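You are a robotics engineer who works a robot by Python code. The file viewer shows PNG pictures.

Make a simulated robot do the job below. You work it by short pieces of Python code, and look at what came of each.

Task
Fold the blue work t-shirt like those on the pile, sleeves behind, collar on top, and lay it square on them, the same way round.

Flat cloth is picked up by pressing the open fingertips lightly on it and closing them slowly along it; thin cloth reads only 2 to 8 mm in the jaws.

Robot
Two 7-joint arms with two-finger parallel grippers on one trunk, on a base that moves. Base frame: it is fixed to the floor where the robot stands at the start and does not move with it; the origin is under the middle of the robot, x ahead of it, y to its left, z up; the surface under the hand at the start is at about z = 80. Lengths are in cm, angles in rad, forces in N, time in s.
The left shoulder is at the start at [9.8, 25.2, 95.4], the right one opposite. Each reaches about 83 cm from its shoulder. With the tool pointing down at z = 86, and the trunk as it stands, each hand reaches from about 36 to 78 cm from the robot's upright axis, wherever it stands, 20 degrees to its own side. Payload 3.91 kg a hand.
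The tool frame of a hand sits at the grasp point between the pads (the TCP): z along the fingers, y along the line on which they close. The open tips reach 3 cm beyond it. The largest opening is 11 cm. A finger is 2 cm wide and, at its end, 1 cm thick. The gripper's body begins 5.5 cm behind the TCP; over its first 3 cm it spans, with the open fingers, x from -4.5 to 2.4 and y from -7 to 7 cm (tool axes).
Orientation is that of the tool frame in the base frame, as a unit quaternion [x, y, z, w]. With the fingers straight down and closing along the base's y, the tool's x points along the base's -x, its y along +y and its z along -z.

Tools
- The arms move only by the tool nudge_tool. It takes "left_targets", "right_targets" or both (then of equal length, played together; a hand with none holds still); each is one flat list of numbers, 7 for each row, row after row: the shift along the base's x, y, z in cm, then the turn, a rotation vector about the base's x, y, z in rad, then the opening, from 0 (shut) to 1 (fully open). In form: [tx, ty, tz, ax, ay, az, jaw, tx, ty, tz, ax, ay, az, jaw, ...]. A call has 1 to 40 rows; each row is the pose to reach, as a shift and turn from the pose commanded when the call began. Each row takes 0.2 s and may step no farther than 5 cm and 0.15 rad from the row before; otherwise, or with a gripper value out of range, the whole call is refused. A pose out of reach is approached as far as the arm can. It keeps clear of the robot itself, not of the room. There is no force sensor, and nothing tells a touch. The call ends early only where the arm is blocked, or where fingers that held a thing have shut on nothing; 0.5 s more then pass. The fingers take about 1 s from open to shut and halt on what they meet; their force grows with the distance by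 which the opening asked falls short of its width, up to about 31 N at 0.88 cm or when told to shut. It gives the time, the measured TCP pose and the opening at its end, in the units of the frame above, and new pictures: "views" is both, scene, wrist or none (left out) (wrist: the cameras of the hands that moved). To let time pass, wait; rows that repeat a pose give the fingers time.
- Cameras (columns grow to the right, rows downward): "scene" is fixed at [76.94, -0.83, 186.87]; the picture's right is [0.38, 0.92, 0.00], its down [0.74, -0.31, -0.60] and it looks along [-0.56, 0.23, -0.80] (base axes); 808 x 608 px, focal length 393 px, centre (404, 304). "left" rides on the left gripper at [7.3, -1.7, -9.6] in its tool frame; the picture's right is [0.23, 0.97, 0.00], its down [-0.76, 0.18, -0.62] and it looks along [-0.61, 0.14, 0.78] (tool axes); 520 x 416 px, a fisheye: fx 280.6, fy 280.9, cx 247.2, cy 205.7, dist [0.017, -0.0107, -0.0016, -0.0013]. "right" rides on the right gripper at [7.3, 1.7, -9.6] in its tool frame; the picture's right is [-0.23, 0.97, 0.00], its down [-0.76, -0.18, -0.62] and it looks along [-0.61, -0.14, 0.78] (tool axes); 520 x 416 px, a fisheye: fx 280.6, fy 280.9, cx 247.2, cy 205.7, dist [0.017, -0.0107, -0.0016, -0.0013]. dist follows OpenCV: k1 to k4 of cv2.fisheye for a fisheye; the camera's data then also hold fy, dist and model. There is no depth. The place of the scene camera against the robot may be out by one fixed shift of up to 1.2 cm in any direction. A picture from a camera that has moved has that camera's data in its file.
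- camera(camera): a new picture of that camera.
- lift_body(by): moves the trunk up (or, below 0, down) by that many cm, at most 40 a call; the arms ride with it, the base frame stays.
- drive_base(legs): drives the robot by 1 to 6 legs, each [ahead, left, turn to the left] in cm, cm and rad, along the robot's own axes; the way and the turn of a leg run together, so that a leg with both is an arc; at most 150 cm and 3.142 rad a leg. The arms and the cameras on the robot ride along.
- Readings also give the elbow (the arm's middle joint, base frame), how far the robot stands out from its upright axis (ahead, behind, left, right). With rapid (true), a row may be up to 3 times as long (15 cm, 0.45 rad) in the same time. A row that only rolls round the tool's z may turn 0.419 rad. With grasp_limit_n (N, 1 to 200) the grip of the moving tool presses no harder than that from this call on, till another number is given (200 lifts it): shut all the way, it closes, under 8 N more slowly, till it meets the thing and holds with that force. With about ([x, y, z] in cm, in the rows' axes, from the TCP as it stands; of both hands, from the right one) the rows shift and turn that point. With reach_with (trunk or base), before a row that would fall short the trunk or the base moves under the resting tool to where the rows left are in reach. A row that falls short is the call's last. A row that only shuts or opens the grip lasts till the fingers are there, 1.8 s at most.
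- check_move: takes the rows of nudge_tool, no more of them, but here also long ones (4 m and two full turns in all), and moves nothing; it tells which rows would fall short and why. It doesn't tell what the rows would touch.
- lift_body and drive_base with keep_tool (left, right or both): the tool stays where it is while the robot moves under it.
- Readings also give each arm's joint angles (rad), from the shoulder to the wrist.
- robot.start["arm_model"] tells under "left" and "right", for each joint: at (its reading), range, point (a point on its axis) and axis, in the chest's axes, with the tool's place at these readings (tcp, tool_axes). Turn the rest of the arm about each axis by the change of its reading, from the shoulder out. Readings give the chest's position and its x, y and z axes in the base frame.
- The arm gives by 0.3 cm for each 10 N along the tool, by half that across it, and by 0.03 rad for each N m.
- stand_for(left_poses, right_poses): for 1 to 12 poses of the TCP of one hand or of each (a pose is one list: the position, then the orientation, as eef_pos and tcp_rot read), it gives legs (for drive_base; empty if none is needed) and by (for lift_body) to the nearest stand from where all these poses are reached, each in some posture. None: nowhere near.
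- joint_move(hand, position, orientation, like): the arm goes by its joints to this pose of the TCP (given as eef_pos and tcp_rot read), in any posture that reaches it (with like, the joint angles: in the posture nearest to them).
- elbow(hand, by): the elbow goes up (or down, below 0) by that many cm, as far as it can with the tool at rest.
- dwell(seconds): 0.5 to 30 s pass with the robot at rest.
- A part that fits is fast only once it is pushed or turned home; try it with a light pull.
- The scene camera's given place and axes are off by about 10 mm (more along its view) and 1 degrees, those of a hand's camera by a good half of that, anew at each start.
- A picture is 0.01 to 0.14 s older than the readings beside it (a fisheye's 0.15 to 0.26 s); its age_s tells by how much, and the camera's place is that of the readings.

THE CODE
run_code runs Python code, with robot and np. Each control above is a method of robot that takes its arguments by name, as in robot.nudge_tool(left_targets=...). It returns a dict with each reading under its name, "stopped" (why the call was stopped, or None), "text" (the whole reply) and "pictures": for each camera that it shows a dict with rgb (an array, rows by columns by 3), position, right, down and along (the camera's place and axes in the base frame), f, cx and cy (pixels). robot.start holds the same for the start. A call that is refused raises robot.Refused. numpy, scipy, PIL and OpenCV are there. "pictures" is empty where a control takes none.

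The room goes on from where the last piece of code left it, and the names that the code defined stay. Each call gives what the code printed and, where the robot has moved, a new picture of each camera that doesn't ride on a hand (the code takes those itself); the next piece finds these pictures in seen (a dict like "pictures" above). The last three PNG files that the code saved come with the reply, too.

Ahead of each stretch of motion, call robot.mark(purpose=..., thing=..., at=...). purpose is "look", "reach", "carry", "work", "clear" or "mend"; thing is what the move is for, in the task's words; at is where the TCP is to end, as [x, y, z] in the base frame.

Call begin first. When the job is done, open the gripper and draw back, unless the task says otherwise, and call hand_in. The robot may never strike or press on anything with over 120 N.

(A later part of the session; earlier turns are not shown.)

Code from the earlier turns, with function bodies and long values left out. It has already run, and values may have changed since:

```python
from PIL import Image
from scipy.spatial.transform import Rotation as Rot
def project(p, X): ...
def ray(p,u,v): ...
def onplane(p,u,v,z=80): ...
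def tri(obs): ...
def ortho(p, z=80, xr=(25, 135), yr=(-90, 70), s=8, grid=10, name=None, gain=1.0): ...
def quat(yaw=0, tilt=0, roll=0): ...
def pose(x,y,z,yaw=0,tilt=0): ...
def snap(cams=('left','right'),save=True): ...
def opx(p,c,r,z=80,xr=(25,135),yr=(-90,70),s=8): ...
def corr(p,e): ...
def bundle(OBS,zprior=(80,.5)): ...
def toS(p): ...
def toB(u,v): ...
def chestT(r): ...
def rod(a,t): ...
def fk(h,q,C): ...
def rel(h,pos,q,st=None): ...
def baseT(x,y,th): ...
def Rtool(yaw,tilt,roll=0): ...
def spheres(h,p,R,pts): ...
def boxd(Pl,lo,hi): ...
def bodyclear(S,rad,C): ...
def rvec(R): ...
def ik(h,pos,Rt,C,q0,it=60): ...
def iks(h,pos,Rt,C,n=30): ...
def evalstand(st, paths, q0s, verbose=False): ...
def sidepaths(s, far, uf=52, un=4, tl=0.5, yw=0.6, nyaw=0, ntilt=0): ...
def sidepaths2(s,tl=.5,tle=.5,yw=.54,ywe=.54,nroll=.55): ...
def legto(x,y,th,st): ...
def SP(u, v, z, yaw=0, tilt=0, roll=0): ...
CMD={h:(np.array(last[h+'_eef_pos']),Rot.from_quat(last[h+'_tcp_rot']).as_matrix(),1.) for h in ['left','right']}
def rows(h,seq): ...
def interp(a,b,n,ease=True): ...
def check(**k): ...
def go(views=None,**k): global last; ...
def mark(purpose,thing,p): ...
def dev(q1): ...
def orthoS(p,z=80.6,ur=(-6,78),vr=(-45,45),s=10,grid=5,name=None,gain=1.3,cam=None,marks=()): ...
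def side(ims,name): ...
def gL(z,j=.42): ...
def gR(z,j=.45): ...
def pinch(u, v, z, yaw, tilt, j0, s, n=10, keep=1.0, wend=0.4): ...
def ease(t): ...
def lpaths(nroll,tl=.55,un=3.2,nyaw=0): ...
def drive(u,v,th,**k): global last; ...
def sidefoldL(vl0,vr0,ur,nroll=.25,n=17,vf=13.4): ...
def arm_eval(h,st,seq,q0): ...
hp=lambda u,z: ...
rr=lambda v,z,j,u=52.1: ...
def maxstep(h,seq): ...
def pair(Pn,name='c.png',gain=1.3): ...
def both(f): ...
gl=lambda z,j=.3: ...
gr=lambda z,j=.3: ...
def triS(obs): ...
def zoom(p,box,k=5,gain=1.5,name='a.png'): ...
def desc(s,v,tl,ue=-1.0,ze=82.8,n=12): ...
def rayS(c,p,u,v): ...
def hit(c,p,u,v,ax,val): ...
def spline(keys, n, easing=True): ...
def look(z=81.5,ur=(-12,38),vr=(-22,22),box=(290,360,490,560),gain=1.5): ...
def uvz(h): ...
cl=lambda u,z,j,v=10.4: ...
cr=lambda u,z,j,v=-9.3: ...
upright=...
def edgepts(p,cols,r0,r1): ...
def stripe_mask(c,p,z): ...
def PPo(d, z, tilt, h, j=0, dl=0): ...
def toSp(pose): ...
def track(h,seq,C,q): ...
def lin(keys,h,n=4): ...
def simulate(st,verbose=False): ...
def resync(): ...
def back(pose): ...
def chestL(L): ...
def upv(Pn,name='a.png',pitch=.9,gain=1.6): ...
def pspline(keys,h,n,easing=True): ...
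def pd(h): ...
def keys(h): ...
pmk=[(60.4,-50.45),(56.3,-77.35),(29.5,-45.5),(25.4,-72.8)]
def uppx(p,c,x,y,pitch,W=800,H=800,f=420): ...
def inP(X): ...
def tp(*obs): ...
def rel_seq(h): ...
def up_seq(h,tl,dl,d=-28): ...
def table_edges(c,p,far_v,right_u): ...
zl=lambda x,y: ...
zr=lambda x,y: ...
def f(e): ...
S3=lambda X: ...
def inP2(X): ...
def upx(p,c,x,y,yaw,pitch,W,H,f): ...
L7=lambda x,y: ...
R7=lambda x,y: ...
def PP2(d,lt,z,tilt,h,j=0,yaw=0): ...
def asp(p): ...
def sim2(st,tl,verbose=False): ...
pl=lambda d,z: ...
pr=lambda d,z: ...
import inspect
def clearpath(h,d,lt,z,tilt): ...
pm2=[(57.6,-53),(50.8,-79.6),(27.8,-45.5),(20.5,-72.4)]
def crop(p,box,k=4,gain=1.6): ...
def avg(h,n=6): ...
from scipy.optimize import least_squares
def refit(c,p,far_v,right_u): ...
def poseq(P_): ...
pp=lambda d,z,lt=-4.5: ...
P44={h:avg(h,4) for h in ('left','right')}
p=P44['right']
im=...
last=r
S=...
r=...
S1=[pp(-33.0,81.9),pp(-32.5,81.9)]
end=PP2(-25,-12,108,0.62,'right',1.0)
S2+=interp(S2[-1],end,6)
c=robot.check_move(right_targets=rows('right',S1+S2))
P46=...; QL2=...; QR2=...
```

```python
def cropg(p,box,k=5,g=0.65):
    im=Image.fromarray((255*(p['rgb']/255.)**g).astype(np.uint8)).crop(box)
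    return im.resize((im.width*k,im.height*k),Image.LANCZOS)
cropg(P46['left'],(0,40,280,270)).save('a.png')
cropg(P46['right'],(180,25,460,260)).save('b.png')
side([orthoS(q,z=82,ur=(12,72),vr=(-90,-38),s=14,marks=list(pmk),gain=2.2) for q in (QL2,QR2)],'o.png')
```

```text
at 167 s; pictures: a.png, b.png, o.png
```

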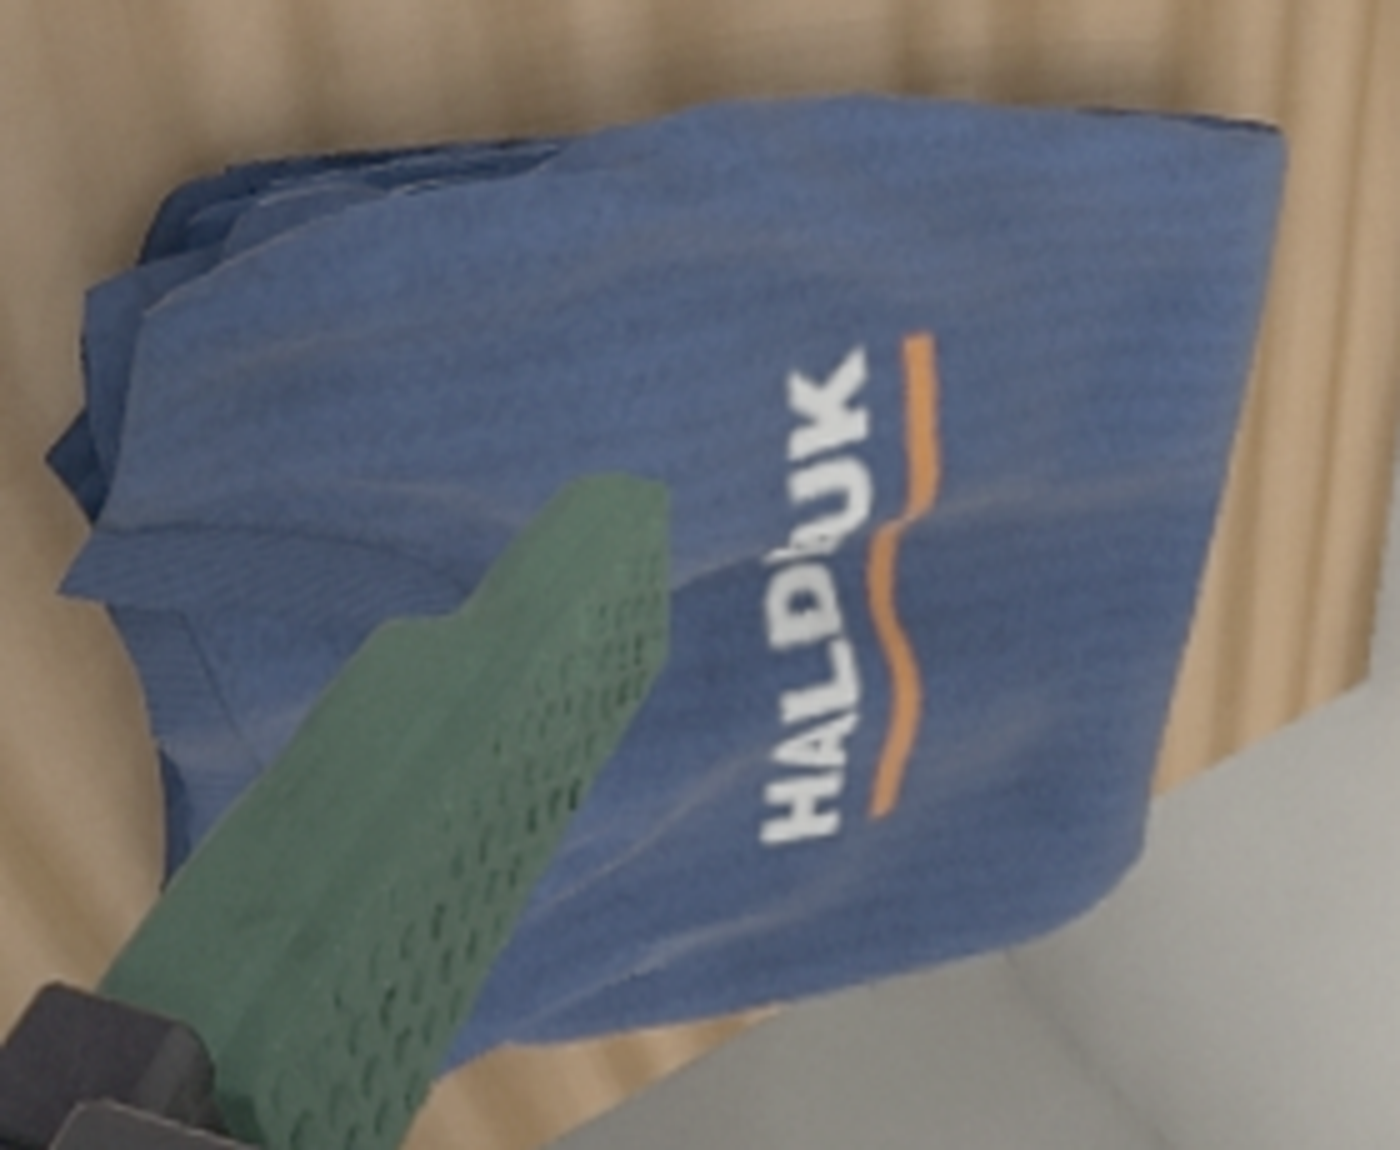

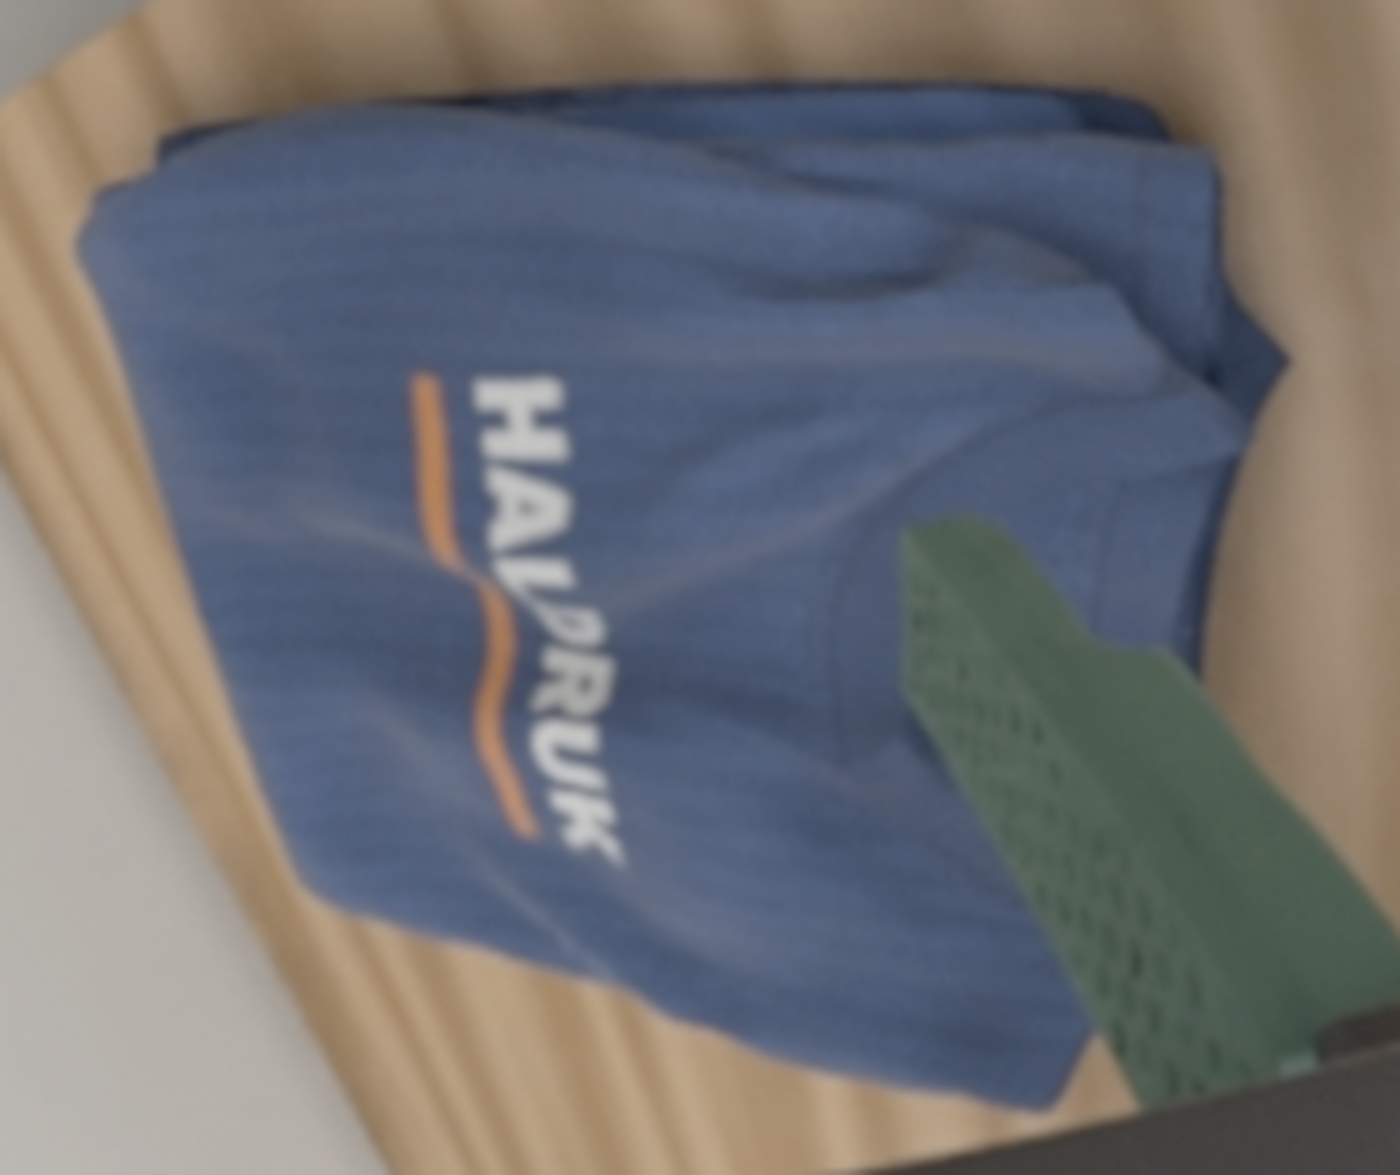

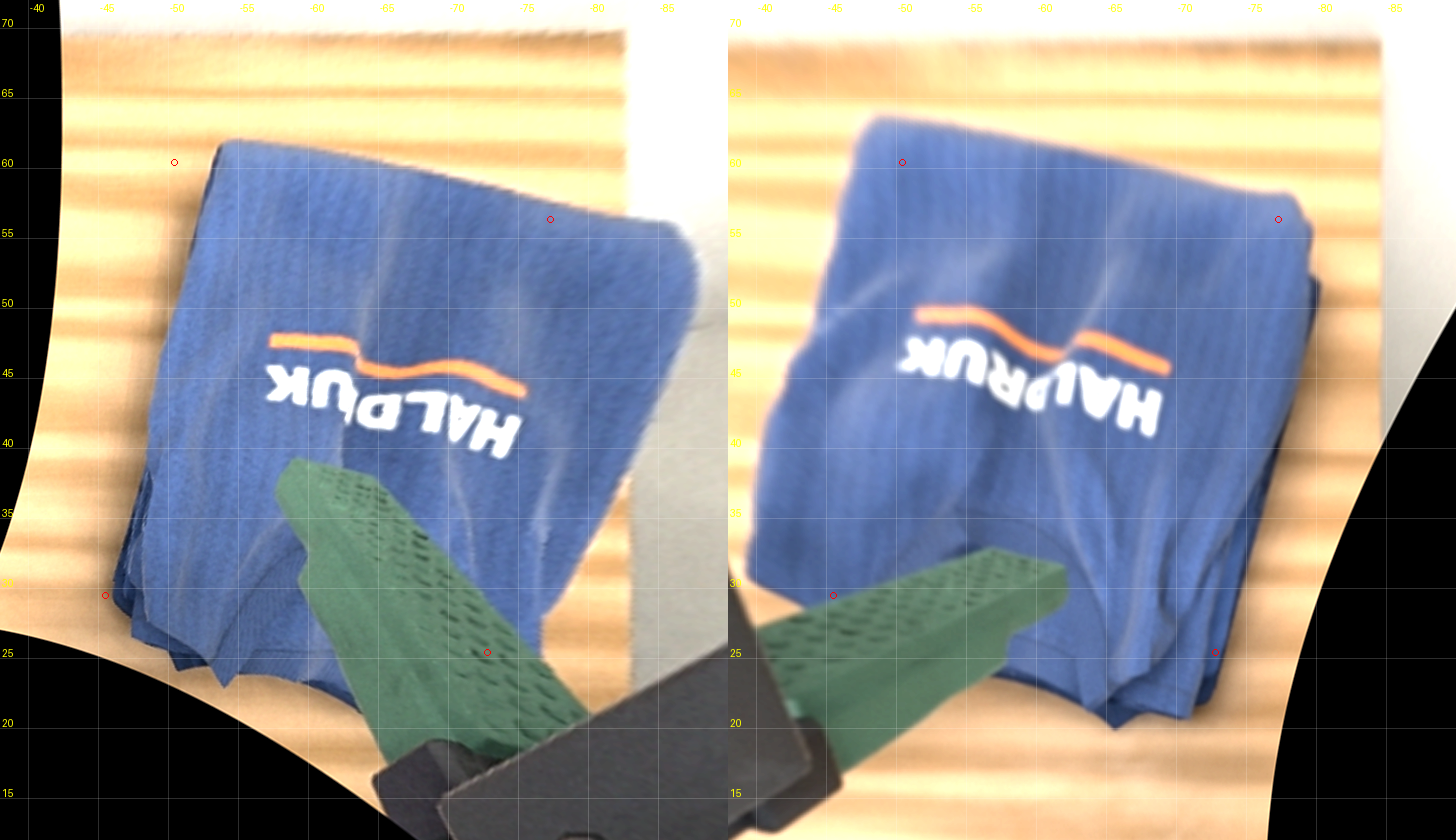

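```python
def t2(l,r_):
    X,res=tri([(QL2,*l),(QR2,*r_)]); return np.round(np.r_[toS(X),X[2]],1),res
def onz(q,px,z):
    return np.round(least_squares(lambda x: project(q,np.r_[toB(*x),z][None])[0]-np.array(px),[40,-60]).x,1)
print('bar K',t2((183.6,107),(285.6,192.6))); print('bar H',t2((176.4,203.6),(265,99.8)))
print('far left',t2((257.2,68),(241,202))); print('far right',t2((228,210),(195.6,73)))
print('shoulder L',t2((29,103),(390,247)))
print('shirt neck tips',onz(QL2,(11.6,158.6),85.8),onz(QR2,(428.6,115),85.8))
print('pile bottom neck tips',onz(QL2,(9.4,131.6),80.8),onz(QR2,(438,97.4),80.8))
print('pile corners NL',onz(QL2,(35,78),81),'NR',onz(QR2,(411,47),81),'FR',onz(QR2,(212,52),81),'FL',onz(QL2,(255.6,65.6),83.5))
print('hem corners',onz(QL2,(17,98),85),onz(QR2,(423,55.4),85))
```

```text
bar K (array([ 45.3, -54.6,  86.8]), [array([-0.6, -0.1]), array([-0.5,  0. ])])
bar H (array([ 42. , -70.5,  86.7]), [array([-1.1, -0.1]), array([-1.3,  0.2])])
far left (array([ 57.7, -52. ,  86.5]), [array([-0.7, -0.2]), array([-0.5,  0.1])])
far right (array([ 51.8, -78.2,  87.4]), [array([-0.9, -0.2]), array([-1. ,  0.3])])
shoulder L (array([ 28.1, -46.5,  88.8]), [array([-1.2,  0.1]), array([-0.7, -0.3])])
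shirt neck tips [ 23.8 -52.3] [ 21.  -64.8]
pile bottom neck tips [ 23.9 -51.2] [ 19.9 -65.2]
pile corners NL [ 29.2 -46.4] NR [ 21.9 -72. ] FR [ 52.5 -80.4] FL [ 60.3 -53.1]
hem corners [ 26.9 -46.6] [ 20.3 -71.4]
at 167 s; pictures: none, as the robot has not moved
```

Request:
hand_in()

```text
Handed in.
```

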